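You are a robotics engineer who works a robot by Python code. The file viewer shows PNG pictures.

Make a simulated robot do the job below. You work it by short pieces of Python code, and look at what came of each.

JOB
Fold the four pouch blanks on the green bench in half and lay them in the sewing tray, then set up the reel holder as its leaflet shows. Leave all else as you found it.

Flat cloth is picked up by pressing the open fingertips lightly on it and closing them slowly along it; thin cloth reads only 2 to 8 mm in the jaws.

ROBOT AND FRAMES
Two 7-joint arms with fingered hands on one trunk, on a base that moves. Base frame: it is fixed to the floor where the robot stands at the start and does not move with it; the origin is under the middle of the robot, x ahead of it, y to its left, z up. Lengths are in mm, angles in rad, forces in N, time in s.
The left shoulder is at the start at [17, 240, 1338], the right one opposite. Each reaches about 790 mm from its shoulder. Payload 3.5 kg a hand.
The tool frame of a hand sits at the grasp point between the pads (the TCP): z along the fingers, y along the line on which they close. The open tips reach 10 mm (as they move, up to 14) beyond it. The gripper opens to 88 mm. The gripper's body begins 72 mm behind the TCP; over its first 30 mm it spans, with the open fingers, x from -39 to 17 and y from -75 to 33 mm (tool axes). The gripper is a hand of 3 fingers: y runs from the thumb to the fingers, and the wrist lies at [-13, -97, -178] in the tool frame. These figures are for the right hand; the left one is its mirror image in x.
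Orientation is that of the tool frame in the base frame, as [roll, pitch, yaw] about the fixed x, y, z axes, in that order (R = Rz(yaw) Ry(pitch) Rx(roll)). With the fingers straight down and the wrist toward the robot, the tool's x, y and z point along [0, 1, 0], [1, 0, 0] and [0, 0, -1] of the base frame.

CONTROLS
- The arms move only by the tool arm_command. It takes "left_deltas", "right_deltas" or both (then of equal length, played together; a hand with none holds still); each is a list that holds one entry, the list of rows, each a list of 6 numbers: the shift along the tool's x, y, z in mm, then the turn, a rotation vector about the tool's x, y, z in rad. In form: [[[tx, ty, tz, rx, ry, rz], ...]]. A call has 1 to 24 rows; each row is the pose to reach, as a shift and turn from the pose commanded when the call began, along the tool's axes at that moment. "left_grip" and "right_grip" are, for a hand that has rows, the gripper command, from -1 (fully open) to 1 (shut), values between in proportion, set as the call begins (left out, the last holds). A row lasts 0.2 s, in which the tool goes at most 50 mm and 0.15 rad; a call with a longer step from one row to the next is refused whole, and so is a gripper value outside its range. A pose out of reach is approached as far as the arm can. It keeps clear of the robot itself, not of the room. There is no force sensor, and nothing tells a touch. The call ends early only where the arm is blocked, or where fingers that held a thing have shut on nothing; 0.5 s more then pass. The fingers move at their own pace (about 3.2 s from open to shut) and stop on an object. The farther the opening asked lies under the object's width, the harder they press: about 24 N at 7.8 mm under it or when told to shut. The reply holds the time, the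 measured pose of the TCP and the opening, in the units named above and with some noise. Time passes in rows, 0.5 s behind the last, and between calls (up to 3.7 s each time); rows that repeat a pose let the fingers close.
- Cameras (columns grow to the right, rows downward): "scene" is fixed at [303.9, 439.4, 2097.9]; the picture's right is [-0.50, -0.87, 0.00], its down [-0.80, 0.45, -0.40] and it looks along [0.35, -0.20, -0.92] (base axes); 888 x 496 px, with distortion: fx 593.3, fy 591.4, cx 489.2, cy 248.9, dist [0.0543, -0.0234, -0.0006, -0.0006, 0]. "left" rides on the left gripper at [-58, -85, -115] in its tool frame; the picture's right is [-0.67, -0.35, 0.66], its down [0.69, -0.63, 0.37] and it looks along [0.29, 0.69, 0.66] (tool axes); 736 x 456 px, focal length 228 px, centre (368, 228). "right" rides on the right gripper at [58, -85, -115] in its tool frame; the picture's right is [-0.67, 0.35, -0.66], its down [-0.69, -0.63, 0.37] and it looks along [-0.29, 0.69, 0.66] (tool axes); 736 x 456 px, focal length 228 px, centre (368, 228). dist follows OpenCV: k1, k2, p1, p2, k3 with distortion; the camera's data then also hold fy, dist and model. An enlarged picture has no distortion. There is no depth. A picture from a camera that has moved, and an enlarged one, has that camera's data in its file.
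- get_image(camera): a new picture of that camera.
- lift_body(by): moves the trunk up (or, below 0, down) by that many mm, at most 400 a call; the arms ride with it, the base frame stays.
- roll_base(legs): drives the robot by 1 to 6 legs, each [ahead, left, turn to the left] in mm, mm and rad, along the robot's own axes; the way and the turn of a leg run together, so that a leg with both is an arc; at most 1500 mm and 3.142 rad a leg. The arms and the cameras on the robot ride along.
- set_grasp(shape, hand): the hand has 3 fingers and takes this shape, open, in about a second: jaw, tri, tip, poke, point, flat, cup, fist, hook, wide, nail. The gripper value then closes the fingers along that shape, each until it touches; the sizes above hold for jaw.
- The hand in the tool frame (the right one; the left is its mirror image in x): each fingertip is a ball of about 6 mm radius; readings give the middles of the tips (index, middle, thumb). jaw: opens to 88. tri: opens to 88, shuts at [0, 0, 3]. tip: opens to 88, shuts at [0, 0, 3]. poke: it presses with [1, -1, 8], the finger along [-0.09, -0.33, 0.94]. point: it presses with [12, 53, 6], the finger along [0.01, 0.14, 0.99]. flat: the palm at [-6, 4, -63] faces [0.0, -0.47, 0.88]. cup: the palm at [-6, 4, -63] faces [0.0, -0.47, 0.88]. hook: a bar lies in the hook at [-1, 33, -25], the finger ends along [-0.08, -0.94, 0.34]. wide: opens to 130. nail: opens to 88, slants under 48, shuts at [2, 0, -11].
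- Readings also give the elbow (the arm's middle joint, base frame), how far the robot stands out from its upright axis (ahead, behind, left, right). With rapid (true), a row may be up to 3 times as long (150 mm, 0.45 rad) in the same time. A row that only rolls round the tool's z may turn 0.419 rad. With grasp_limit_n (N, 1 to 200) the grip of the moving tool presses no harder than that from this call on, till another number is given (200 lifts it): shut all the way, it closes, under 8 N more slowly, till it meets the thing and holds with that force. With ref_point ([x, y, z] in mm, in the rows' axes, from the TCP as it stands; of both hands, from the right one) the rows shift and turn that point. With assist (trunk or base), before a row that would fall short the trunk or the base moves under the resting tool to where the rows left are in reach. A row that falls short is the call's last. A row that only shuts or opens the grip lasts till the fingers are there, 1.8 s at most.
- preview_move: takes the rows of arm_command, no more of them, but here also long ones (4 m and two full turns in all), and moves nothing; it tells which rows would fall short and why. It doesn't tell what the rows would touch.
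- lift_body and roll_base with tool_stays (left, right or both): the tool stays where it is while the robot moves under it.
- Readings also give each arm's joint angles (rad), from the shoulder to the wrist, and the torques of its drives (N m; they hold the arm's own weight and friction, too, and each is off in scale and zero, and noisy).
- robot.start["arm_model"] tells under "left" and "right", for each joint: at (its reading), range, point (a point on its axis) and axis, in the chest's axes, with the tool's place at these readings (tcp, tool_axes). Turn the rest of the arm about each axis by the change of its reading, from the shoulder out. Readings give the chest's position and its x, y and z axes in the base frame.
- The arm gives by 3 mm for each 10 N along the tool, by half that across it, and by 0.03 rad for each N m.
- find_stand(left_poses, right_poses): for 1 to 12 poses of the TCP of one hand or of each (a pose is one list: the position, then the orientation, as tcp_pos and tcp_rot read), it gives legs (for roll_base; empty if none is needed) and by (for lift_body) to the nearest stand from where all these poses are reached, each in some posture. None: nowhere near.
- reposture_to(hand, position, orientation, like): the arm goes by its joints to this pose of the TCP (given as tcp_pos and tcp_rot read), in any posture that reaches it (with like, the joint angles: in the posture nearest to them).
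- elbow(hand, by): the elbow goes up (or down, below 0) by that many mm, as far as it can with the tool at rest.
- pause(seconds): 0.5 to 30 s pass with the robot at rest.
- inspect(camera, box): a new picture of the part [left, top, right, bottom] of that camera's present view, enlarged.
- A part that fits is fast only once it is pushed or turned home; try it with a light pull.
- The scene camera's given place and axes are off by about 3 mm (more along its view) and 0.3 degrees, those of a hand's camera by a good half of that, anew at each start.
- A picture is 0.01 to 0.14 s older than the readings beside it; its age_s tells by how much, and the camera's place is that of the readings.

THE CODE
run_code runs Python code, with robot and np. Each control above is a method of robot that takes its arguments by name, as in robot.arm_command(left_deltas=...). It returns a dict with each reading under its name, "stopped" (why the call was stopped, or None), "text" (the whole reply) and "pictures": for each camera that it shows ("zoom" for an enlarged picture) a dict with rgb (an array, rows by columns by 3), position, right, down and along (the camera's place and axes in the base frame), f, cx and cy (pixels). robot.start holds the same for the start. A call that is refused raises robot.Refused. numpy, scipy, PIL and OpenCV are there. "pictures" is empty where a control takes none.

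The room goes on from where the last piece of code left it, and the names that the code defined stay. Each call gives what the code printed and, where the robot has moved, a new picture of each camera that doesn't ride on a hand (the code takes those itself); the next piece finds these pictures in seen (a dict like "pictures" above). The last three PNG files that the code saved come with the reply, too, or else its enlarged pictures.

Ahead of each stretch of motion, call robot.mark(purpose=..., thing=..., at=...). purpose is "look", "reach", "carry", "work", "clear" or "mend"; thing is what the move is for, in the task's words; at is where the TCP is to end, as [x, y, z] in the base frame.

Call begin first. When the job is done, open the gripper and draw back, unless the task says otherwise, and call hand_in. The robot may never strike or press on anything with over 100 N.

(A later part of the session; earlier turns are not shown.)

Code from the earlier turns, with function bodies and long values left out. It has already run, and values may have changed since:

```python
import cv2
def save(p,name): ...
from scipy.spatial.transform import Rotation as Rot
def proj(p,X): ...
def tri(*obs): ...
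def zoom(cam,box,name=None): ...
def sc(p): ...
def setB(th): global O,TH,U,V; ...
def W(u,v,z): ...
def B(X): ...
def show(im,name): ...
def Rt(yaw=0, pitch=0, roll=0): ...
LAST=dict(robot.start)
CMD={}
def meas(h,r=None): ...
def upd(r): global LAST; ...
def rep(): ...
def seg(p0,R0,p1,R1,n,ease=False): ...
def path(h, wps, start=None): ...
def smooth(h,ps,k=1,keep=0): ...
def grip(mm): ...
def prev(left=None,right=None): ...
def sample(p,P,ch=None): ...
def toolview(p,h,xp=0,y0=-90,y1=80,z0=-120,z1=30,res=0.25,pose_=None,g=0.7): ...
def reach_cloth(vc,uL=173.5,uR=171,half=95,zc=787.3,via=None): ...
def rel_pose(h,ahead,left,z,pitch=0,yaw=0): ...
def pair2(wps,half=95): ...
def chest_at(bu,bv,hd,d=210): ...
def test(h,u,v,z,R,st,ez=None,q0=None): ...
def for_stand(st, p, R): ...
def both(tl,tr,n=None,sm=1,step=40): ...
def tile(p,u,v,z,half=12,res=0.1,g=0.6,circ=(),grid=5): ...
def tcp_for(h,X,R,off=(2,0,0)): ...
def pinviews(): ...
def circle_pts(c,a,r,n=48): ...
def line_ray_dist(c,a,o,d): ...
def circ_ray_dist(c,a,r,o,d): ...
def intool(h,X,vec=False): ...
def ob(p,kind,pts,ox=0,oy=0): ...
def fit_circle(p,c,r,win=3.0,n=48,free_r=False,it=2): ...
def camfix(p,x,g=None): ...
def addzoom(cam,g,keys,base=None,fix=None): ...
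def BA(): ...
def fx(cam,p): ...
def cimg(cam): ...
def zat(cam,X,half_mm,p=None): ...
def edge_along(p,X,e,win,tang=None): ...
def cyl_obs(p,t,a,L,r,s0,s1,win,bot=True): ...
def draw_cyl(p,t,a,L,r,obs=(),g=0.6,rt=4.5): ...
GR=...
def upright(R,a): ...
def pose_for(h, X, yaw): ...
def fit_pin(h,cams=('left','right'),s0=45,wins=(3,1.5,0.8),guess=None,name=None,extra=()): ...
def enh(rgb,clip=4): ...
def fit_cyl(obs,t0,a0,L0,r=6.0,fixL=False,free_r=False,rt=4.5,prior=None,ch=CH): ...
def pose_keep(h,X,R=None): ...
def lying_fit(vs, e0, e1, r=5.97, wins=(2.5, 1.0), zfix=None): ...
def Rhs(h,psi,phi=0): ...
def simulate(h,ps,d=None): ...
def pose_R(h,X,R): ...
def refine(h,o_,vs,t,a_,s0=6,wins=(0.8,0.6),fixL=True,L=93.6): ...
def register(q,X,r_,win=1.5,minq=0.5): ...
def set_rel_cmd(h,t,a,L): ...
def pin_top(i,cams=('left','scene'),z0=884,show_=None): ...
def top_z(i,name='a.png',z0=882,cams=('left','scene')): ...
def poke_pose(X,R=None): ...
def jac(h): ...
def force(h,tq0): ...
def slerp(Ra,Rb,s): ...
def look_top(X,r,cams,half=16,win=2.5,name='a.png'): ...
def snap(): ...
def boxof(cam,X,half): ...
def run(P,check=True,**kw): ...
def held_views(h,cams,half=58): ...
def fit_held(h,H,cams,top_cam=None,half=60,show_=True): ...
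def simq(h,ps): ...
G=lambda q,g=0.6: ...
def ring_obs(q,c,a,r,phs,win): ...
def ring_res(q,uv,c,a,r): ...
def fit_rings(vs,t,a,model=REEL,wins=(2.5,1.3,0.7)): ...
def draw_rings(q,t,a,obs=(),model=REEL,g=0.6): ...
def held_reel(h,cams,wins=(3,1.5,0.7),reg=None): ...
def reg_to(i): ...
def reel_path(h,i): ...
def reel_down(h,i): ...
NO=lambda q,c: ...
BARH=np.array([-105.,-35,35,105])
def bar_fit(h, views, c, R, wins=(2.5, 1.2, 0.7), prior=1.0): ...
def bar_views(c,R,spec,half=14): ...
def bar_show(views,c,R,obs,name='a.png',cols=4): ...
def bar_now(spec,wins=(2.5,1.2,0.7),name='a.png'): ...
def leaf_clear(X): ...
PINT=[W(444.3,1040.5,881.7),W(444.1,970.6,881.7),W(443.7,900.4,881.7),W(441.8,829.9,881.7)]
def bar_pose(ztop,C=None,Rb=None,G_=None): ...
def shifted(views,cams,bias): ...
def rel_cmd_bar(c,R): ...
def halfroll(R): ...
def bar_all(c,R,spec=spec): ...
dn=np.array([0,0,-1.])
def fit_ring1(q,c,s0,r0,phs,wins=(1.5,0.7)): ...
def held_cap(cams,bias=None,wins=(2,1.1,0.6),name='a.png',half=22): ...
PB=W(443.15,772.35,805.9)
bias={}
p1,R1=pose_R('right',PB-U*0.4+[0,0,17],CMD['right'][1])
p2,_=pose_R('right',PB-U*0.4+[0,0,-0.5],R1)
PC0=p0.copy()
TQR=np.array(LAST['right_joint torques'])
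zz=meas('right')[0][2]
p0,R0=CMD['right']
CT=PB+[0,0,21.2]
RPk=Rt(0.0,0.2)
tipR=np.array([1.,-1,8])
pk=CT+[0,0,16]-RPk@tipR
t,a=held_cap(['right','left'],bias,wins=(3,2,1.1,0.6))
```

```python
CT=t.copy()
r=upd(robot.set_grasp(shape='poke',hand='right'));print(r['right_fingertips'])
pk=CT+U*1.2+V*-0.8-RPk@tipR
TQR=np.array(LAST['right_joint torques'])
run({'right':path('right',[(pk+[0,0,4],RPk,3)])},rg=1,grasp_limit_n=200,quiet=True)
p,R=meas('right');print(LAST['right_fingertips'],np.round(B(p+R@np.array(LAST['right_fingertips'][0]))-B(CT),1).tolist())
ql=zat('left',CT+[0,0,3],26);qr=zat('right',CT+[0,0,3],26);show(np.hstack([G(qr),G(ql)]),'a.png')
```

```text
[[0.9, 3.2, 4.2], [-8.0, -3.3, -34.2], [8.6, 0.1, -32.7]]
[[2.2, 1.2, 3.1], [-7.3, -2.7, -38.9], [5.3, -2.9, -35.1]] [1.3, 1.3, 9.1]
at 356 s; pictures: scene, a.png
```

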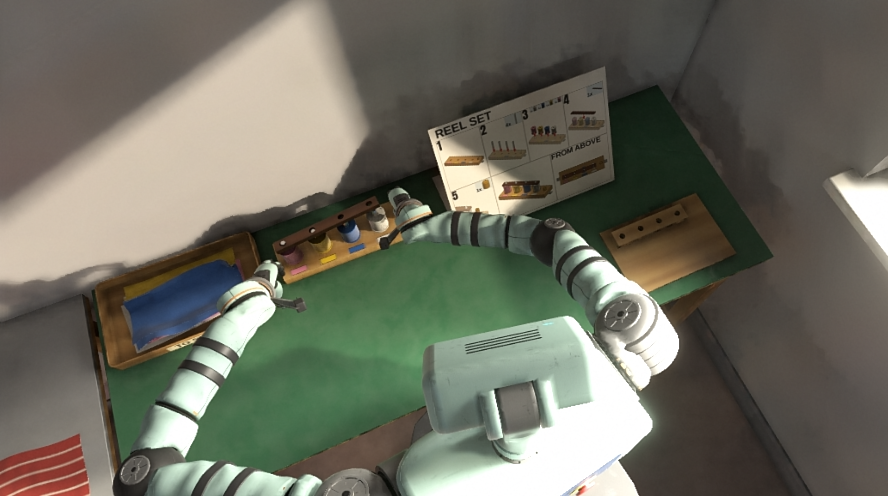

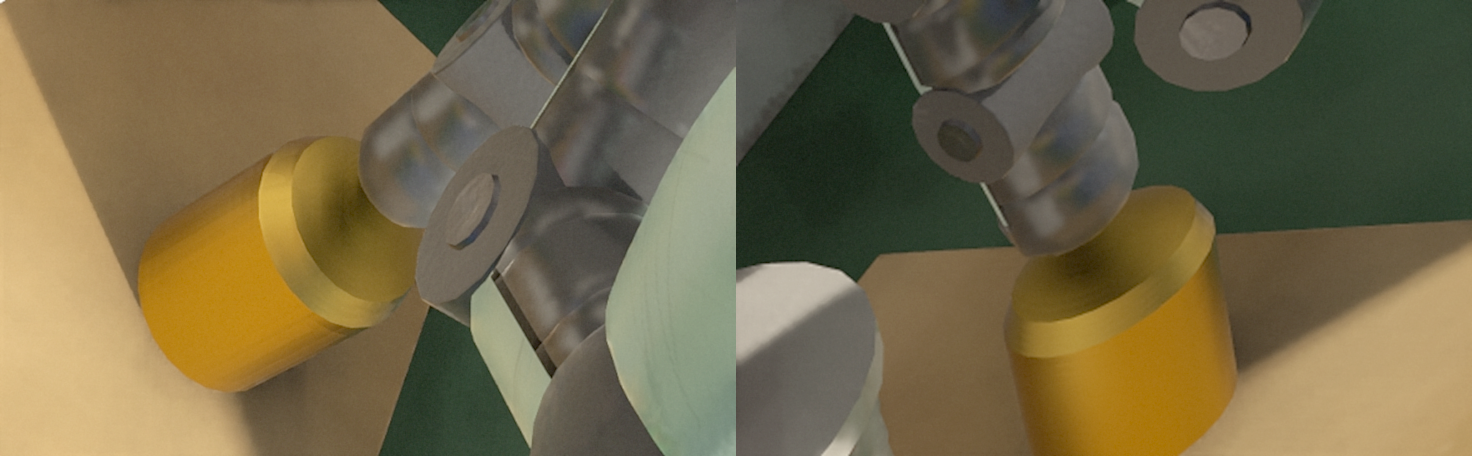

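```python
z1=zoom('scene',[260,175,430,290]);show(G(z1,0.7),'a.png')
show(G(cimg('right'),0.7),'b.png')
q=zat('left',W(450,930,865),140);show(G(q,0.7),'c.png');rep()
```

```text
left B [ 309.1 1062.4  944.8] err [-0.3  3.4 -0.7] rot err [-4.  1. -0.] open 57.5 elbow [ -15. 1253. 1185.] q [1.13, 1.13, -1.21, 1.78, 1.24, -1.01, 1.07]
right B [442.7 772.5 838.7] err [-1.1  0.9 -0.1] rot err [-5. -0.  0.] open 0.0 elbow [ 141.  533. 1049.] q [0.98, 0.36, -1.0, 1.14, 0.49, -1.26, 1.63]
t 355.5 base [-195.6  762.5] 0.155 chest [-199.   761.7 1214. ] bow 0.077 out [660.0, 260.0, 530.0, 350.0] travel [-290.0, 165.0] stopped None
at 356 s; pictures: a.png, b.png, c.png
```

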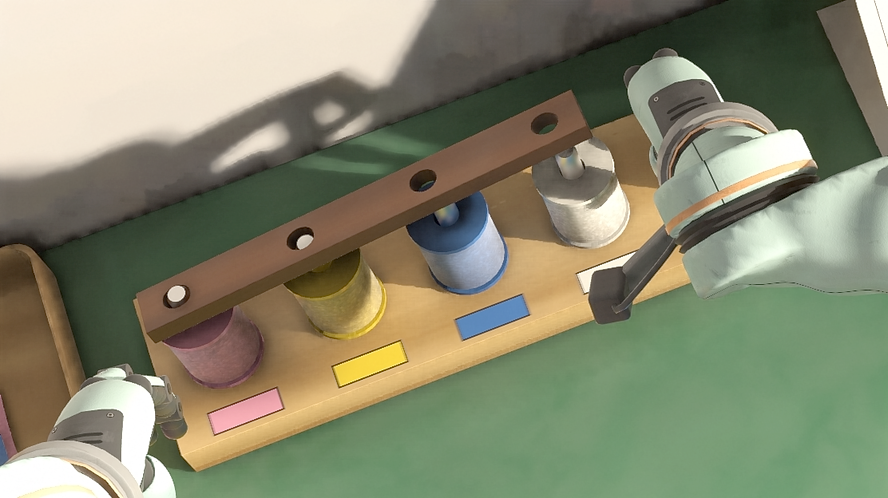

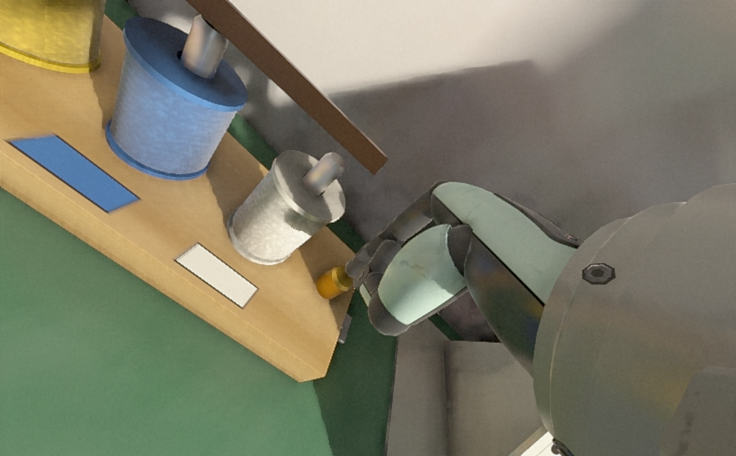

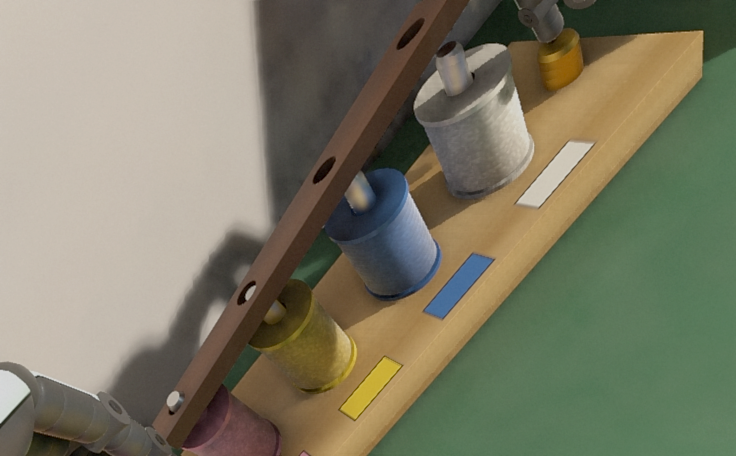

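```python
qs=sc(z1);ql=q
hs=[(545,123),(423,180),(300,239),(176,297)];hl=[(410,34),(324,170),(247,293),(175,403)]
HP=[]
for a_,b_ in zip(hs,hl):
    X,e=tri((qs,*a_),(ql,*b_));HP.append(X);print(B(X),e)
c=np.mean(HP,0);ax=HP[3]-HP[0];print(np.linalg.norm(ax));ax/=np.linalg.norm(ax)
ay=np.cross(dn,ax);ay/=np.linalg.norm(ay);R=np.stack([ax,ay,np.cross(ax,ay)],1)
spec2=[('scene',[0,1,2,3]),('left',[0,1,2,3])]
views=bar_views(c,R,spec2);cams=[c_ for c_,idx in spec2 for i in idx]
views=shifted(views,cams,dict(left=bias['left'],scene=0))
c2,R2,e,obs=bar_fit('right',views,c,R,prior=0.1);bar_show(views,c2,R2,obs)
print(B(c2),e,'rot',np.round(1000*Rot.from_matrix(Rt(0).T@R2).as_rotvec()))
for i in range(4): print(i,'top face',B(c2+R2[:,0]*BARH[3-i]),'bottom face',B(c2+R2[:,0]*BARH[3-i]+R2[:,2]*10.3))
CB,RBm=c2,R2
ims=[]
for i in range(4): o_,im=look_top(PINT[i],4.5,('scene','left'),name=None,win=3);ims.append(im)
show(np.vstack([np.hstack(ims[:2]),np.hstack(ims[2:])]),'b.png')
q=zat('right',W(445,880,880),60);show(G(q,0.6),'c.png')
```

```text
[455.4 834.8 895.3] [0.4, 0.4]
[452.3 904.5 889.1] [0.6, 0.6]
[448.7 974.5 882.6] [0.7, 0.7]
[ 445.6 1044.4  877.2] [0.3, 0.3]
210.5936074438365
[451.1 940.  885.5] 0.11463898396030733 rot [253. -95. -35.]
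0 top face [ 446.2 1044.5  876.1] bottom face [ 443.6 1043.5  866.1]
1 top face [449.4 974.9 882.4] bottom face [446.9 973.9 872.4]
2 top face [452.7 905.2 888.6] bottom face [450.1 904.2 878.7]
3 top face [455.9 835.6 894.9] bottom face [453.4 834.6 885. ]
scene q 1.0 off [0.5 2.8] | left q 0.92 off [-0.7  2. ] | 
scene q 0.27 off [-1.3 -0.2] | left q 0.71 off [1.1 1.8] | 
scene q 0.44 off [-2.3  0.3] | left q 0.38 off [-2.1  0.8] | 
scene q 0.5 off [2.2 0.9] | left q 1.0 off [1.  0.2] |
at 356 s; pictures: a.png, b.png, c.png
```

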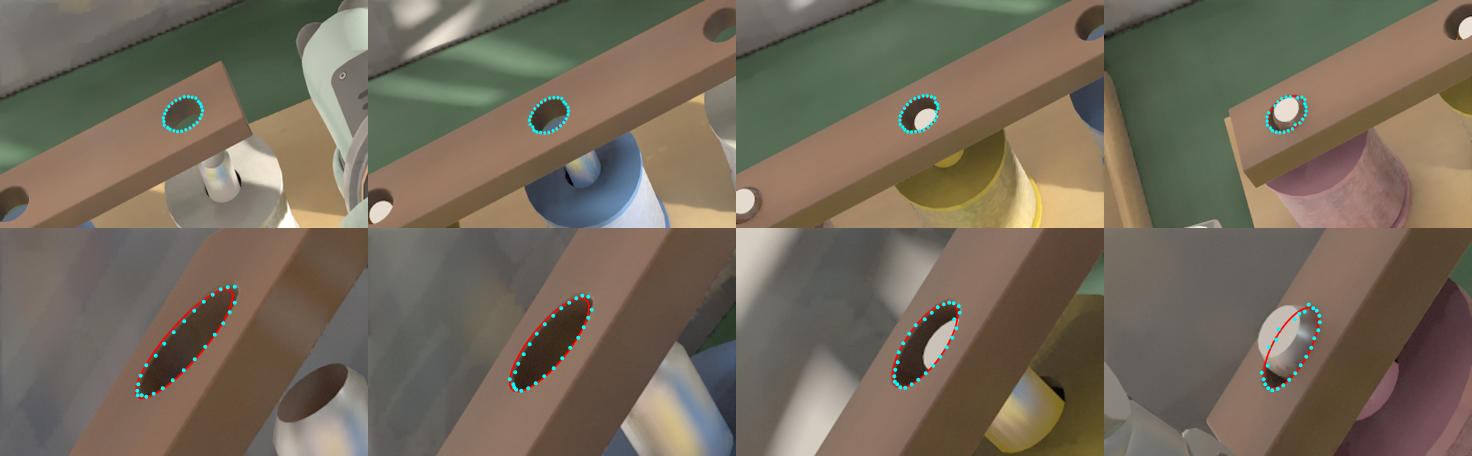

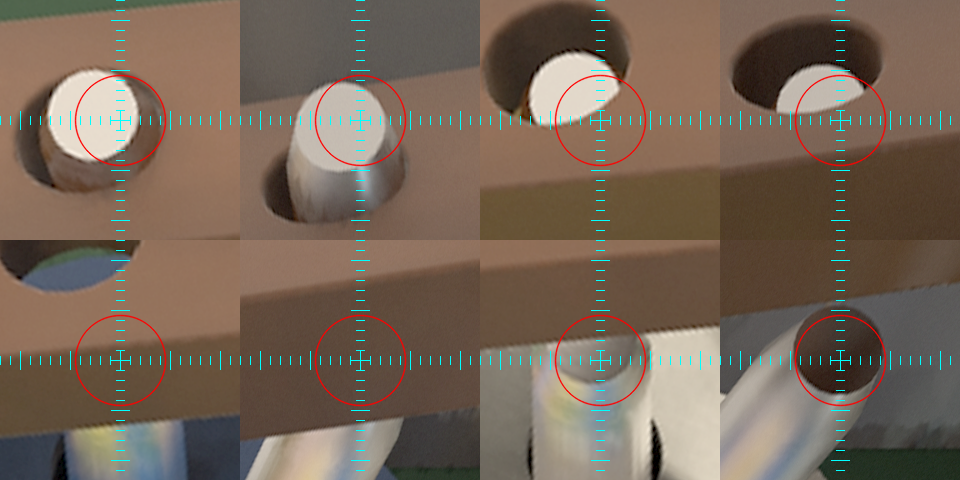

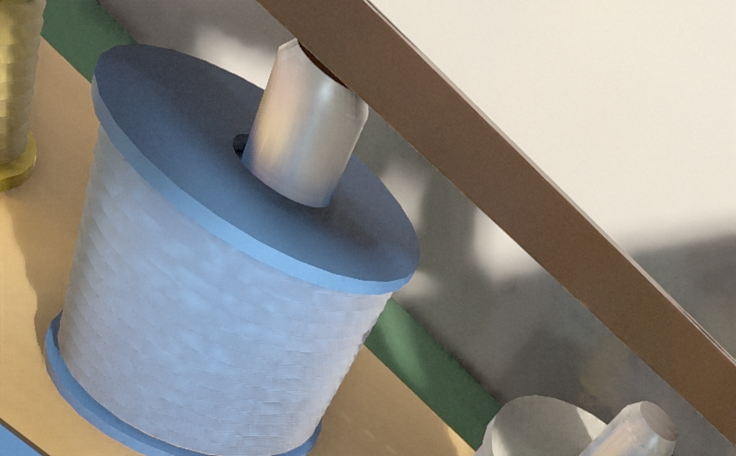

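```python
RGL=RBm@Rot.from_rotvec([-0.12,0,0]).as_matrix()
gL=CB+RBm[:,2]*5.3-RGL@np.array([1.0,-0.5,3.0])
print(B(gL),np.round(Rot.from_matrix(Rt(0).T@RGL).as_rotvec(),3).tolist())
pl0,Rl0=CMD['left'];p0,R0=CMD['right']
PLs=smooth('left',path('left',[(gL-RGL[:,2]*52-U*20+V*20,RGL,5),(gL-RGL[:,2]*32,RGL,2)]),1)
RCp=Rt(0.35)
PRs=smooth('right',path('right',[(p0+[0,0,25]-V*4,R0,2),(W(390,755,905),RCp,4)]),1)
simulate('left',PLs+[(gL,RGL)]);simulate('right',PRs)
Rend=RGL@RBm.T
pe,Re=bar_pose(872,G_=dict(c=RGL.T@(CB-gL),R=RGL.T@RBm))
print('left end',B(pe),'cam',B(pe+Re@[-58,-85,-115]),'left grip cam',B(gL+RGL@[-58,-85,-115]),'right cam',B(CT+[0,0,16]+RCp@[58,-85,-115]),'right wait cam',B(PRs[-1][0]+RCp@[58,-85,-115]),'left hover cam',B(PLs[-1][0]+RGL@[-58,-85,-115]))
prev(PLs,PRs+[PRs[-1]]);None
```

```text
[450.7 938.8 883.4] [0.133, -0.093, -0.04]
err 0.0 [1.18, 1.01, -1.23, 1.66, 1.28, -1.07, 1.1] [  17. 1232. 1177.]
err 0.0 [1.23, 0.9, -1.23, 1.52, 1.33, -1.1, 1.1] [  42. 1207. 1172.]
err 0.0 [1.27, 0.79, -1.24, 1.36, 1.38, -1.12, 1.08] [  64. 1179. 1168.]
err 0.0 [1.31, 0.66, -1.23, 1.17, 1.43, -1.13, 1.05] [  85. 1145. 1165.]
err 0.0 [1.35, 0.54, -1.22, 0.97, 1.47, -1.13, 0.99] [ 100. 1109. 1162.]
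err 0.0 [1.36, 0.44, -1.21, 0.82, 1.48, -1.11, 0.92] [ 108. 1081. 1158.]
err 0.0 [1.38, 0.36, -1.21, 0.68, 1.49, -1.07, 0.85] [ 113. 1056. 1154.]
err 0.0 [1.34, 0.31, -1.22, 0.62, 1.45, -1.0, 0.82] [ 110. 1046. 1138.]
err 0.0 [1.34, 0.31, -1.22, 0.62, 1.45, -1.0, 0.82] [ 110. 1046. 1138.]
err 0.0 [0.98, 0.38, -0.99, 1.18, 0.52, -1.29, 1.62] [ 145.  529. 1052.]
err 0.0 [0.98, 0.41, -0.97, 1.24, 0.57, -1.32, 1.59] [ 147.  520. 1056.]
err 0.0 [0.98, 0.46, -0.97, 1.32, 0.66, -1.34, 1.52] [ 148.  505. 1061.]
err 0.0 [0.98, 0.52, -0.96, 1.4, 0.77, -1.35, 1.43] [ 150.  490. 1068.]
err 0.0 [0.99, 0.57, -0.95, 1.47, 0.89, -1.36, 1.33] [ 152.  476. 1075.]
err 0.0 [1.0, 0.62, -0.95, 1.52, 1.01, -1.37, 1.24] [ 153.  465. 1084.]
err 0.0 [1.0, 0.62, -0.95, 1.52, 1.01, -1.37, 1.24] [ 153.  465. 1084.]
left end [443.6 934.3 869.7] cam [344.8 877.5 973.7] left grip cam [ 384.2  889.2 1013.5] right cam [343.4 798.8 957.7] right wait cam [ 290.3  780.3 1020. ] left hover cam [ 388.3  892.2 1045. ]
every row is in reach
left fingertips at the last pose, as now bent (base frame): [[1039.0, 467.0, 908.0], [1040.0, 480.0, 905.0], [971.0, 478.0, 916.0]]
right fingertips at the last pose, as now bent (base frame): [[921.0, 298.0, 902.0], [919.0, 287.0, 944.0], [916.0, 300.0, 940.0]]
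at 356 s; pictures: scene
```

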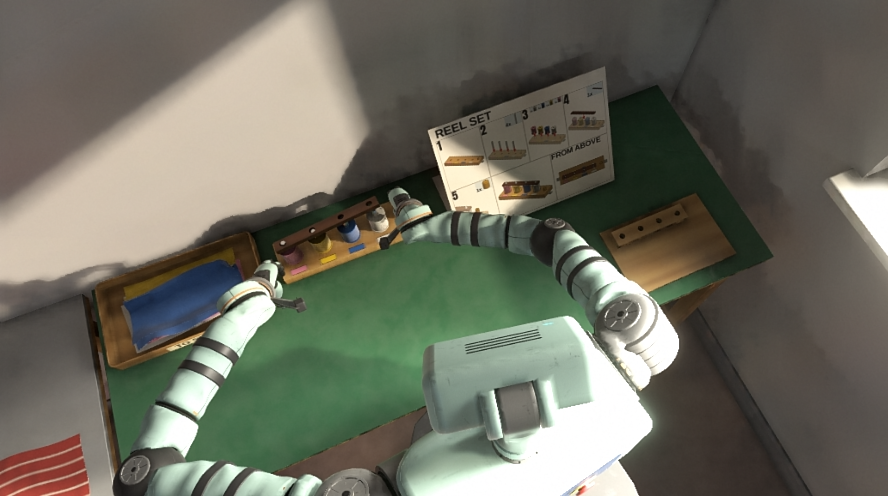

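```python
robot.mark(purpose='mend',thing='bar that jumped off two pins',at=[float(x) for x in gL])
run({'left':PLs,'right':PRs},lg=grip(52))
r=upd(robot.set_grasp(shape='jaw',hand='right'));print(r['right_fingertips'])
def bar_meas(c,R,spec,bias_,name='a.png',prior=0.1):
    views=[];
    for cam,idx in spec:
        for v_ in bar_views(c,R,[(cam,idx)]):
            v_[0]['position']=v_[0]['position']-bias_.get(cam,0);views.append(v_)
    c2,R2,e,obs=bar_fit('left',views,c,R,prior=prior);bar_show(views,c2,R2,obs,name)
    print(B(c2),round(e,2),'rot',np.round(1000*Rot.from_matrix(Rt(0).T@R2).as_rotvec()),'in left tool',intool('left',c2))
    return c2,R2
save(cimg('left'),'b.png');save(cimg('right'),'c.png')
c3,R3=bar_meas(CB,RBm,[('left',[0,1]),('right',[0,1]),('scene',[0,1])],{})
```

```text
left B [454.5 943.2 914.9] err [-0.3  1.3 -0.1] rot err [-2. -0. -0.] open 52.0 elbow [ 109. 1061. 1155.] q [1.37, 0.38, -1.2, 0.71, 1.48, -1.08, 0.87]
right B [389.4 756.1 905.3] err [-0.6  1.1  0.3] rot err [-6. -3.  2.] open 0.0 elbow [ 151.  465. 1084.] q [1.0, 0.61, -0.95, 1.53, 1.0, -1.39, 1.25]
t 358.0 base [-195.6  762.5] 0.155 chest [-198.2  760.6 1214. ] bow 0.077 out [730.0, 260.0, 320.0, 420.0] travel [-290.0, 165.0] stopped None
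[[4.6, 46.5, 2.9], [-9.9, 46.7, 4.6], [0.4, -47.2, 2.1]]
[450.6 939.8 886.6] 0.12 rot [245. -98. -31.] in left tool [-0.6 -0.2 28.7]
at 359 s; pictures: scene, b.png, c.png, a.png
```

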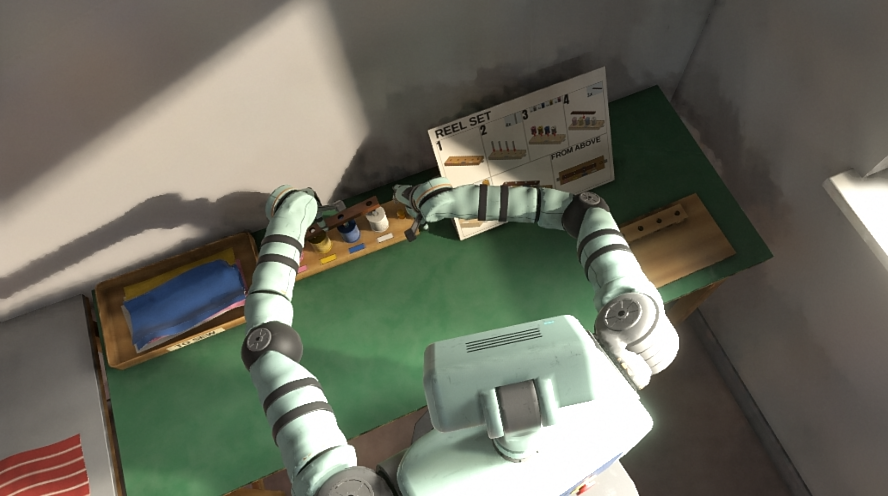

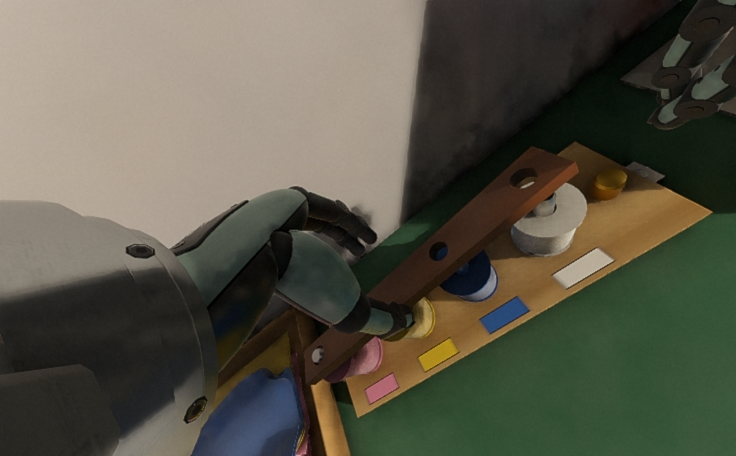

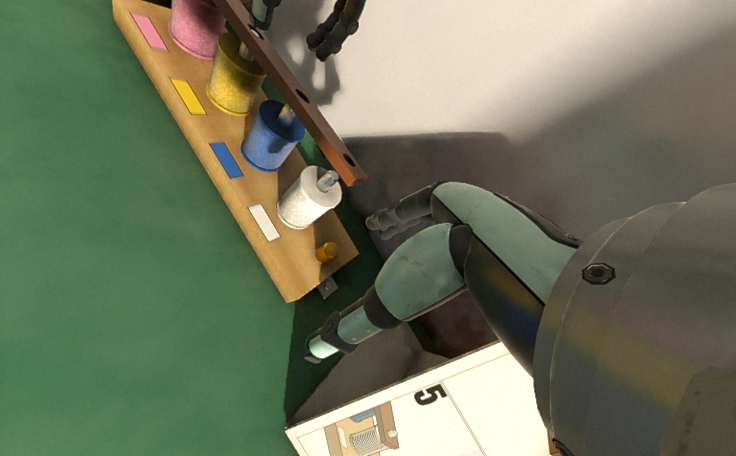

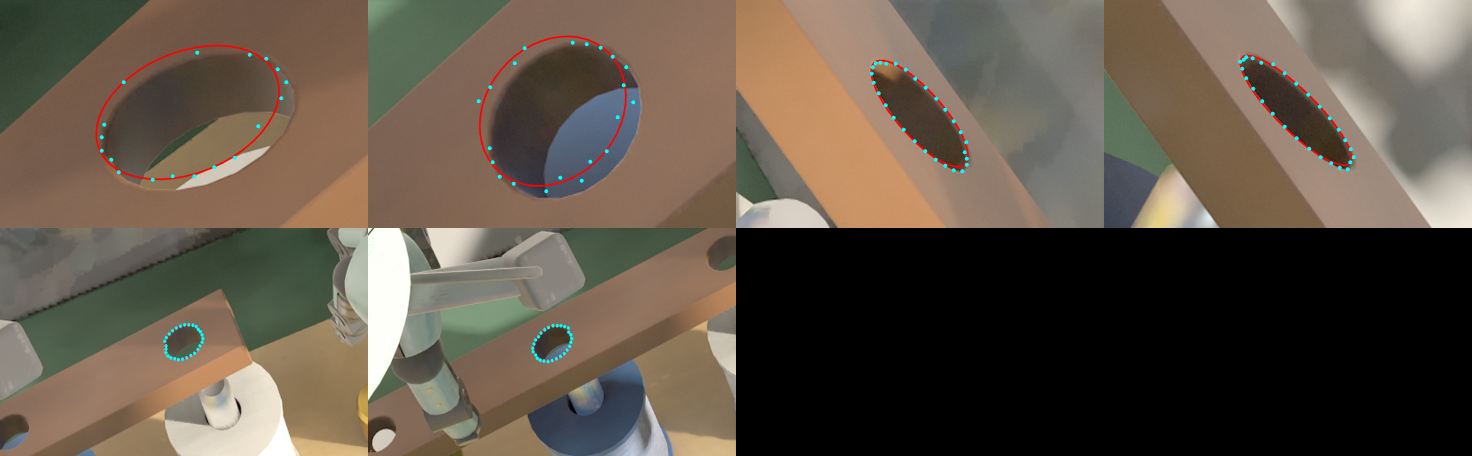

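```python
gL2=gL+U*-1.0+V*-1.2
gC=CT+[0,0,-5.5]-RCp@np.array([-1.3,-0.3,0])+U*0.8-V*0.6
PRs=smooth('right',path('right',[(gC+[0,0,36]-U*4-V*3,RCp,6),(gC+[0,0,14],RCp,2),(gC,RCp,2)]),1)
pl0,Rl0=CMD['left']
PLs=[(pl0,Rl0)]*5+path('left',[(gL2-RGL[:,2]*12,RGL,3),(gL2,RGL,2)])
run({'left':PLs,'right':PRs},rg=grip(34))
print(LAST['left_fingertips'],LAST['right_fingertips'])
o_,_=look_top(CT,8,('right','left'),name=None);print('cap in tool',intool('right',o_['right']))
c3,R3=bar_meas(CB,RBm,[('left',[0,1,3])],{})
q=zat('left',CB,40);q2=zat('right',CB,45);show(np.hstack([G(q,0.5),G(q2)]),'b.png')
```

```text
left B [449.3 939.6 883.4] err [-0.4  1.9  0. ] rot err [-3. -0.  1.] open 52.0 elbow [ 106. 1053. 1139.] q [1.33, 0.34, -1.21, 0.68, 1.44, -1.02, 0.85]
right B [442.9 775.2 820.6] err [-0.9  1.1 -0.6] rot err [-6. -3.  2.] open 32.2 elbow [ 152.  535. 1067.] q [1.04, 0.38, -1.0, 0.97, 0.88, -1.0, 0.96]
t 361.7 base [-195.6  762.6] 0.155 chest [-198.1  760.8 1214. ] bow 0.077 out [730.0, 260.0, 320.0, 350.0] travel [-290.0, 165.0] stopped None
[[-4.4, 32.6, 3.6], [9.5, 31.8, 4.2], [-0.2, -33.0, 1.2]] [[5.1, 23.2, 2.8], [-9.1, 23.9, 2.0], [-0.1, -22.5, 2.6]]
right q 1.0 off [ 0.6 -0.6] | left q 0.98 off [-1.  -0.6] | 
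cap in tool [-2.6 -0.  -6.1]
[449.4 939.5 886. ] 0.08 rot [240. -94. -36.] in left tool [-0.3 -0.2 -2.5]
at 362 s; pictures: scene, a.png, b.png
```

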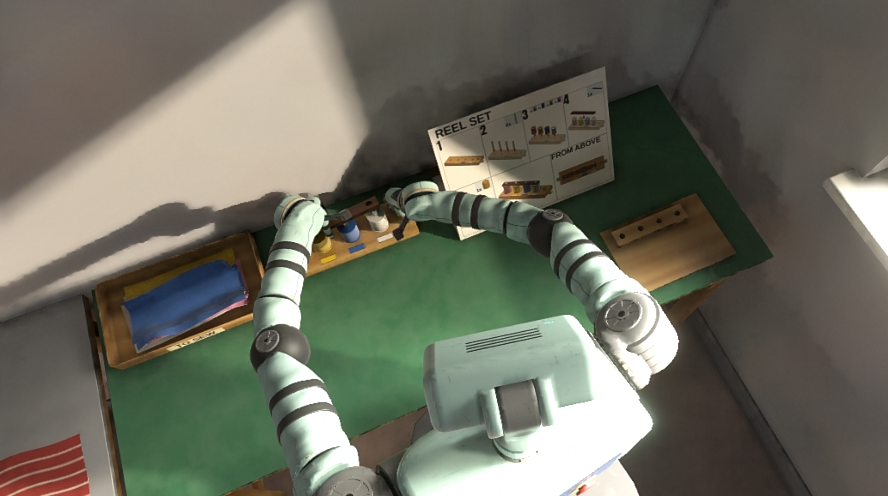

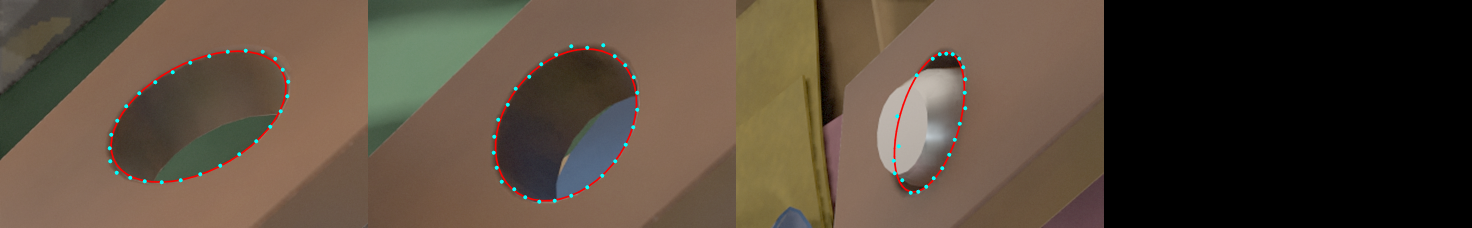

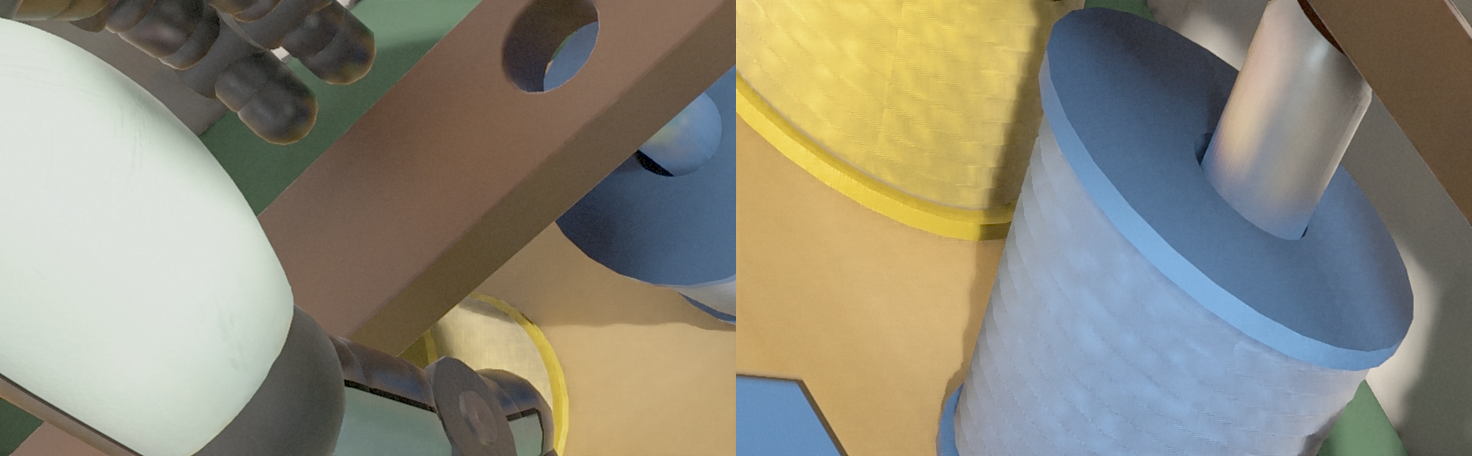

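```python
p0,R0=CMD['right'];p0=p0-R0[:,0]*1.0;PC0=p0.copy()
robot.mark(purpose='mend',thing='brass cap off again until the bar is seated',at=[float(x) for x in p0+[0,0,21]])
run({'right':[(p0,R0)]*6+seg(p0,R0,p0+[0,0,21],R0,3)},rg=1,grasp_limit_n=8,quiet=True)
print(LAST['right_opening'],LAST['right_fingertips'],LAST['stopped'])
GR['right']=dict(t=np.array([-1.5,0,-6.]),a=np.array([0,0,1.]),L=21.2)
t,a=held_cap(['right','left'],dict(right=U*0.6-V*0.6,left=-U*1.0-V*0.6),name='b.png')
robot.mark(purpose='mend',thing='bar',at=[float(x) for x in gL2])
run({'left':[CMD['left']]*6},lg=1,grasp_limit_n=14,quiet=True)
print(LAST['left_opening'],LAST['left_fingertips'],LAST['right_fingertips'])
BL=-U*1.15-V*0.5;BR=U*0.6-V*0.6
c3,R3=bar_meas(c3-BL,R3,[('left',[0,1,3]),('scene',[0])],dict(left=BL))
```

```text
12.0 [[5.2, 9.1, 2.4], [-8.9, 10.7, 3.1], [0.2, -14.5, 1.4]] None
cap top [443.4 771.9 848.5] tilt [-47.  41.] bottom [442.4 772.7 827.4] res 0.07 tool [-2.48, -0.54, -6.63] [ 61. -32. 998.]
22.1 [[-4.9, 16.4, 2.7], [9.5, 15.6, 3.7], [-0.4, -21.6, 3.0]] [[5.2, 9.1, 2.4], [-8.9, 10.7, 3.1], [-1.9, -15.3, 1.4]]
[448.3 940.3 886.2] 0.13 rot [ 167. -102.  -46.] in left tool [ 0.7 -1.4 -2.8]
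at 367 s; pictures: scene, b.png, a.png
```

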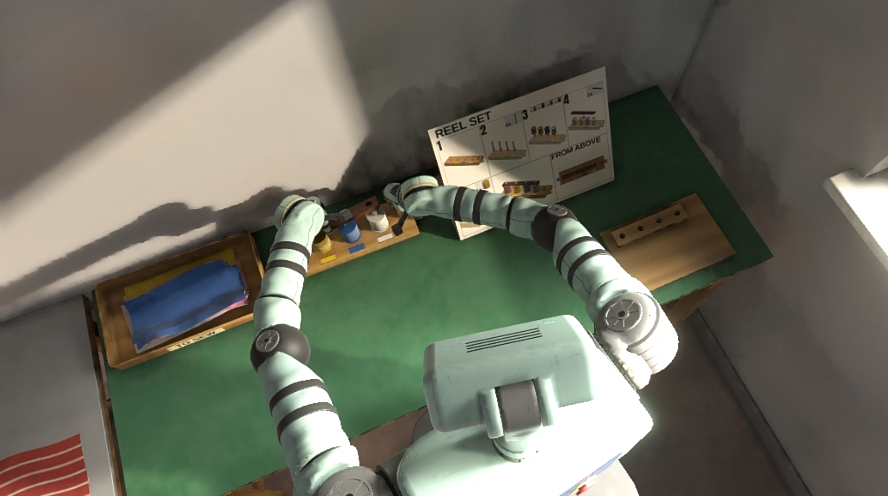

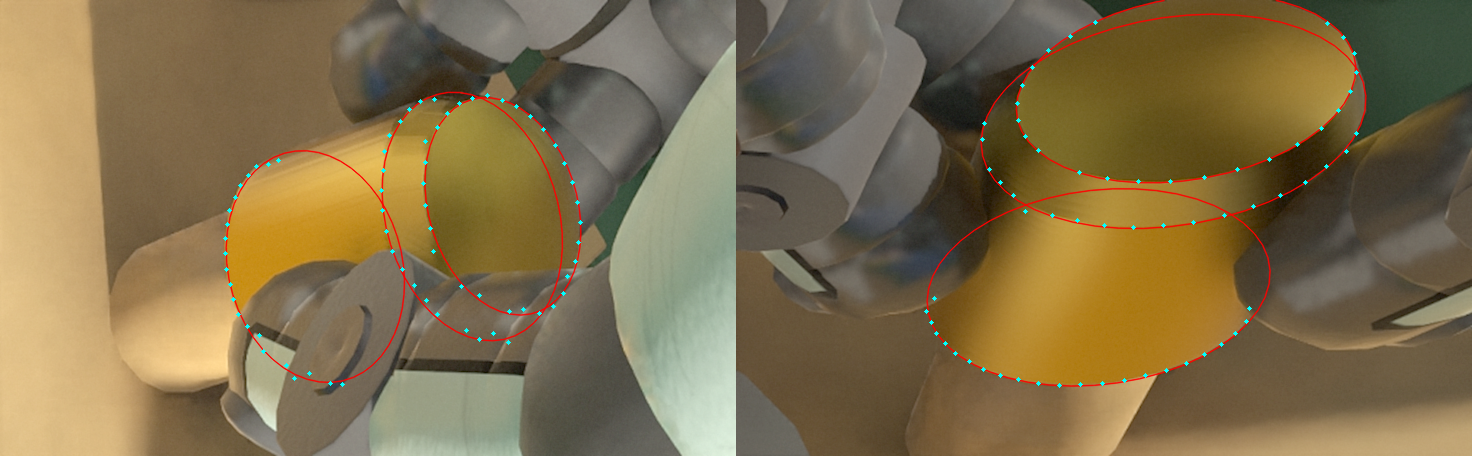

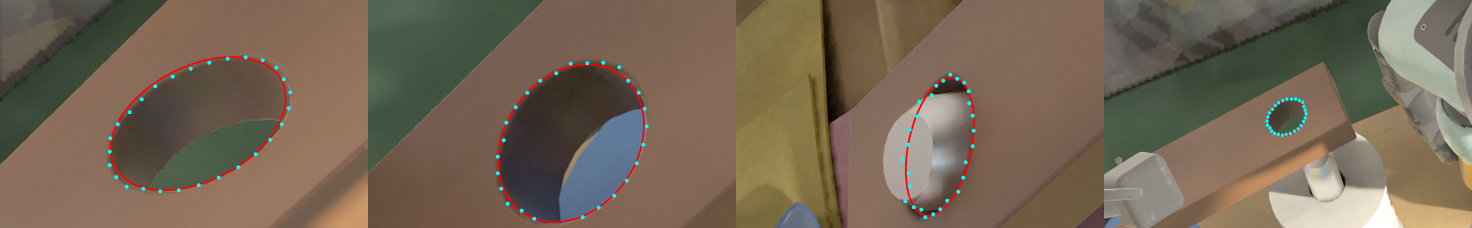

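```python
def rel_bar(h,c,R):
    p,Rh=CMD[h];return dict(c=Rh.T@(c-p),R=Rh.T@R)
GL=rel_bar('left',c3,R3)
RA_=Rt(-0.006)@Rot.from_rotvec([0,-0.07,0]).as_matrix()
pA,RAh=bar_pose(892.5,C=W(443.8,936.0,0),Rb=RA_,G_=GL)
p0,R0=CMD['left']
pm=p0+(pA-p0)*0.25;pm[2]=p0[2]+4
robot.mark(purpose='mend',thing='bar back over the four pins',at=[float(x) for x in pA])
run({'left':path('left',[(pm,slerp(R0,RAh,0.4),2),(pA,RAh,3)])})
print(LAST['left_fingertips'],LAST['right_fingertips'])
# camera ties: white reel's rim and pin 4
oW,im=look_top(W(442.4,830.3,862),22,('left','right','scene'),half=28,name='c.png',win=2)
c4,R4=bar_meas(W(443.8,936,892.5),RA_,[('left',[0,1,3]),('scene',[0,1])],dict(left=BL),prior=0.3)
q=zat('right',W(443,865,880),55);q2=zat('left',W(443,865,880),55);show(np.hstack([G(q),G(q2,0.5)]),'b.png')
```

```text
left B [445.  935.4 890. ] err [-0.5  2.1  0.1] rot err [-2.  0. -4.] open 22.1 elbow [  95. 1094. 1140.] q [1.3, 0.48, -1.31, 0.99, 1.16, -0.89, 1.09]
right B [442.8 774.7 841.8] err [-1.3  1.5 -0.4] rot err [-6. -3.  0.] open 12.7 elbow [ 157.  526. 1077.] q [1.06, 0.42, -1.01, 1.04, 0.92, -1.05, 1.0]
t 368.0 base [-195.6  762.6] 0.155 chest [-198.3  761.  1214.4] bow 0.077 out [710.0, 260.0, 350.0, 360.0] travel [-290.0, 165.0] stopped None
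[[-4.9, 16.4, 2.7], [9.5, 15.6, 3.7], [-0.4, -21.6, 3.0]] [[5.2, 9.1, 2.4], [-8.9, 10.7, 3.1], [-1.9, -15.3, 1.4]]
left q 0.5 off [-0.4 -0.3] | right q 0.88 off [1.1 0. ] | scene q 0.62 off [1.  0.2] | 
[443.8 936.5 892.3] 0.17 rot [ -3. -66.   3.] in left tool [ 0.9 -1.2 -2.4]
at 368 s; pictures: scene, c.png, a.png, b.png
```

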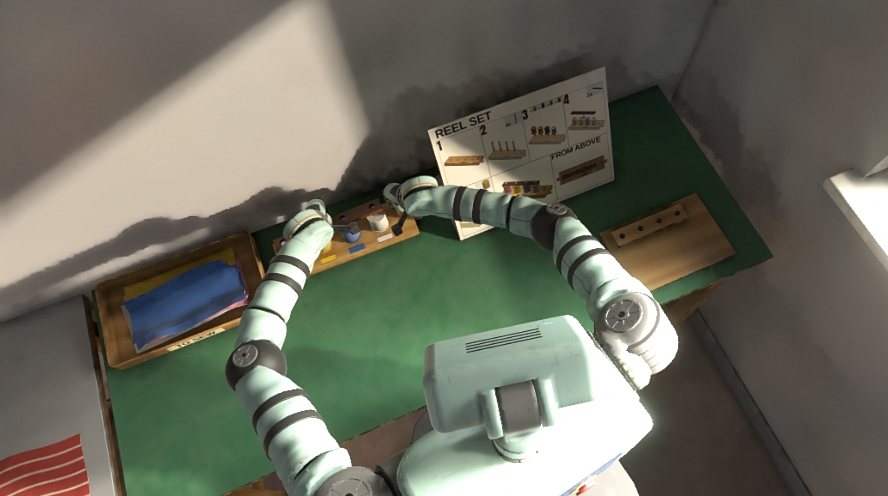

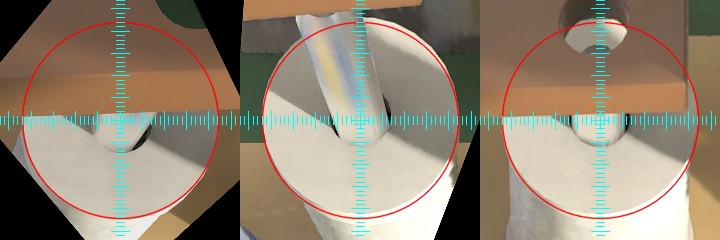

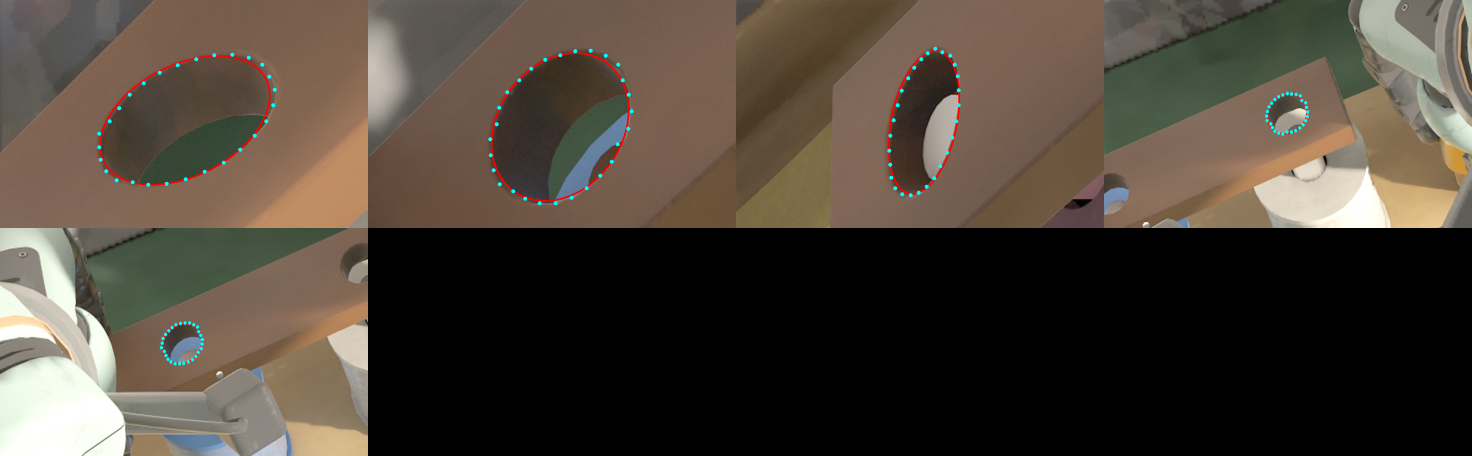

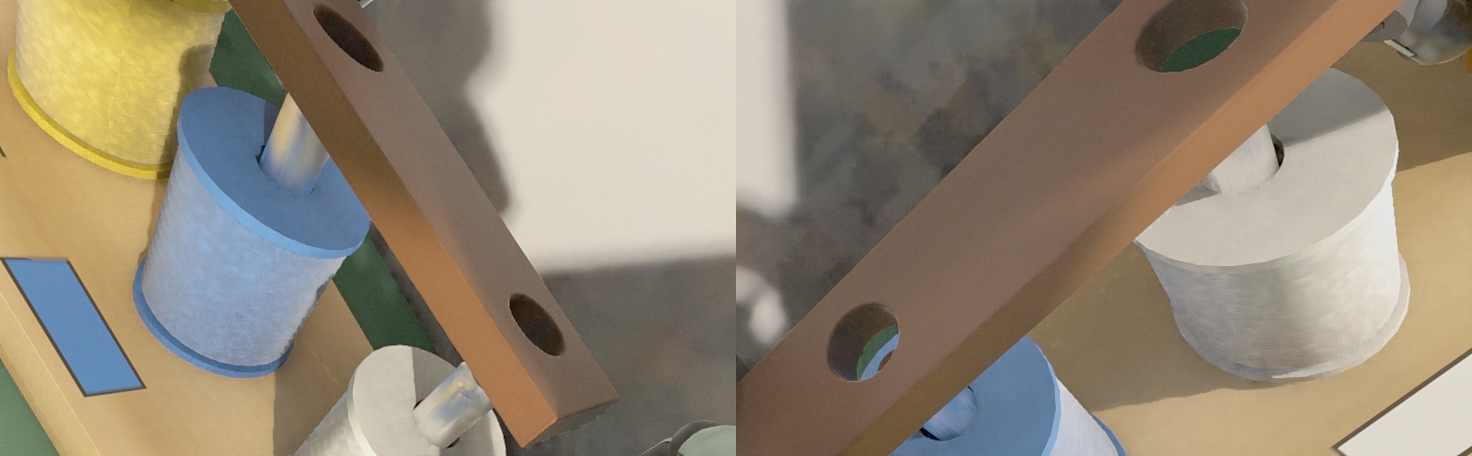

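```python
ims=[]
for i,X in((2,W(444,900.4,881.7)),(3,W(443.6,830.6,881.7))):
    row=[]
    for cam,b_ in(('right',BR),('left',BL),('scene',0)):
        q=zat(cam,X+[0,0,-4],14);q['position']=q['position']-b_
        im=np.ascontiguousarray(G(q,0.55))
        for s_,r_ in((0,4.5),(2.4,5.96),(19.7,5.96)): cv2.polylines(im,[np.round(proj(q,circle_pts(X+dn*s_,dn,r_))*16).astype(np.int32)],True,(255,0,0),1,cv2.LINE_AA,4)
        row.append(cv2.resize(im,(552,342) if cam!='scene' else (610,342)))
    ims.append(np.hstack(row))
show(np.vstack(ims),'a.png')
for i in range(4): print(i,B(c4+R4[:,0]*BARH[3-i]+R4[:,2]*10.3))
```

```text
0 [ 444.1 1040.5  875.1]
1 [443.9 970.7 879.7]
2 [443.7 900.8 884.4]
3 [443.5 831.  889. ]
at 368 s; pictures: a.png
```

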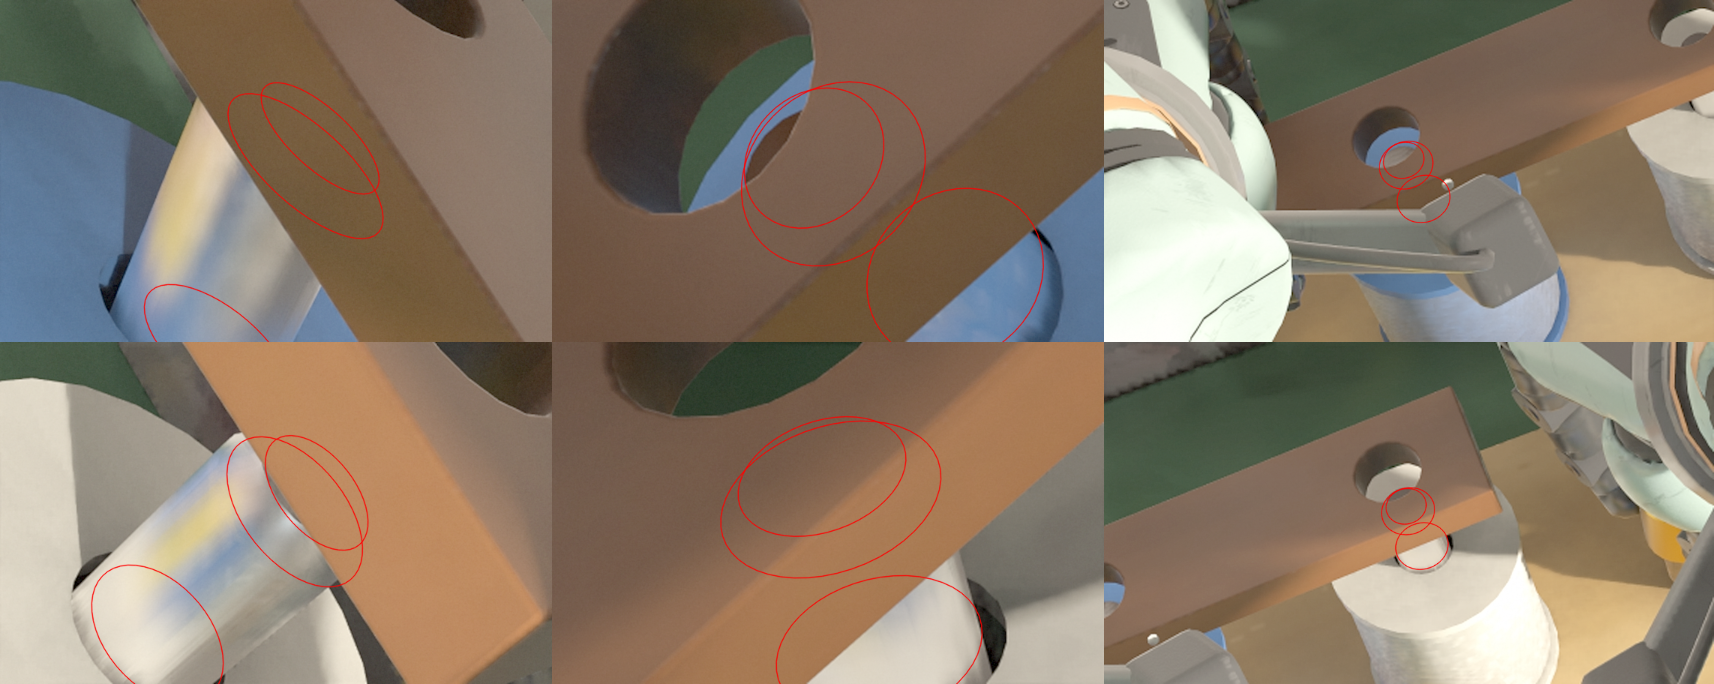

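```python
GL=rel_bar('left',c4,R4)
wp=[]
for z_,pit,v_,n_ in((886.5,-0.035,935.8,3),(880,0,935.4,2),(871.6,0,935.4,3)):
    p_,R_=bar_pose(z_,C=W(443.4,v_,0),Rb=Rt(-0.003)@Rot.from_rotvec([0,pit,0]).as_matrix(),G_=GL);wp.append((p_,R_,n_))
run({'left':path('left',wp)})
print(LAST['left_fingertips'],LAST['right_fingertips'])
save(cimg('left'),'a.png');save(cimg('right'),'b.png')
q=zat('right',W(443,865,865),55);q2=zat('left',W(443,1040,870),40);show(np.hstack([G(q),G(q2,0.5)]),'c.png')
```

```text
left B [444.7 933.9 869.4] err [-0.4  1.5  0.4] rot err [-3. -2. -2.] open 22.1 elbow [  97. 1078. 1131.] q [1.28, 0.42, -1.34, 0.92, 1.1, -0.9, 1.11]
right B [442.8 774.4 842. ] err [-1.3  1.2 -0.2] rot err [-6. -3.  0.] open 12.9 elbow [ 157.  526. 1077.] q [1.06, 0.42, -1.01, 1.04, 0.92, -1.05, 1.0]
t 369.9 base [-195.6  762.6] 0.155 chest [-198.4  760.9 1214.5] bow 0.077 out [710.0, 260.0, 340.0, 360.0] travel [-290.0, 165.0] stopped None
[[-4.9, 16.4, 2.7], [9.5, 15.6, 3.7], [-0.4, -21.6, 3.0]] [[5.2, 9.1, 2.4], [-8.9, 10.7, 3.1], [0.2, -15.0, 1.7]]
at 370 s; pictures: scene, a.png, b.png, c.png
```

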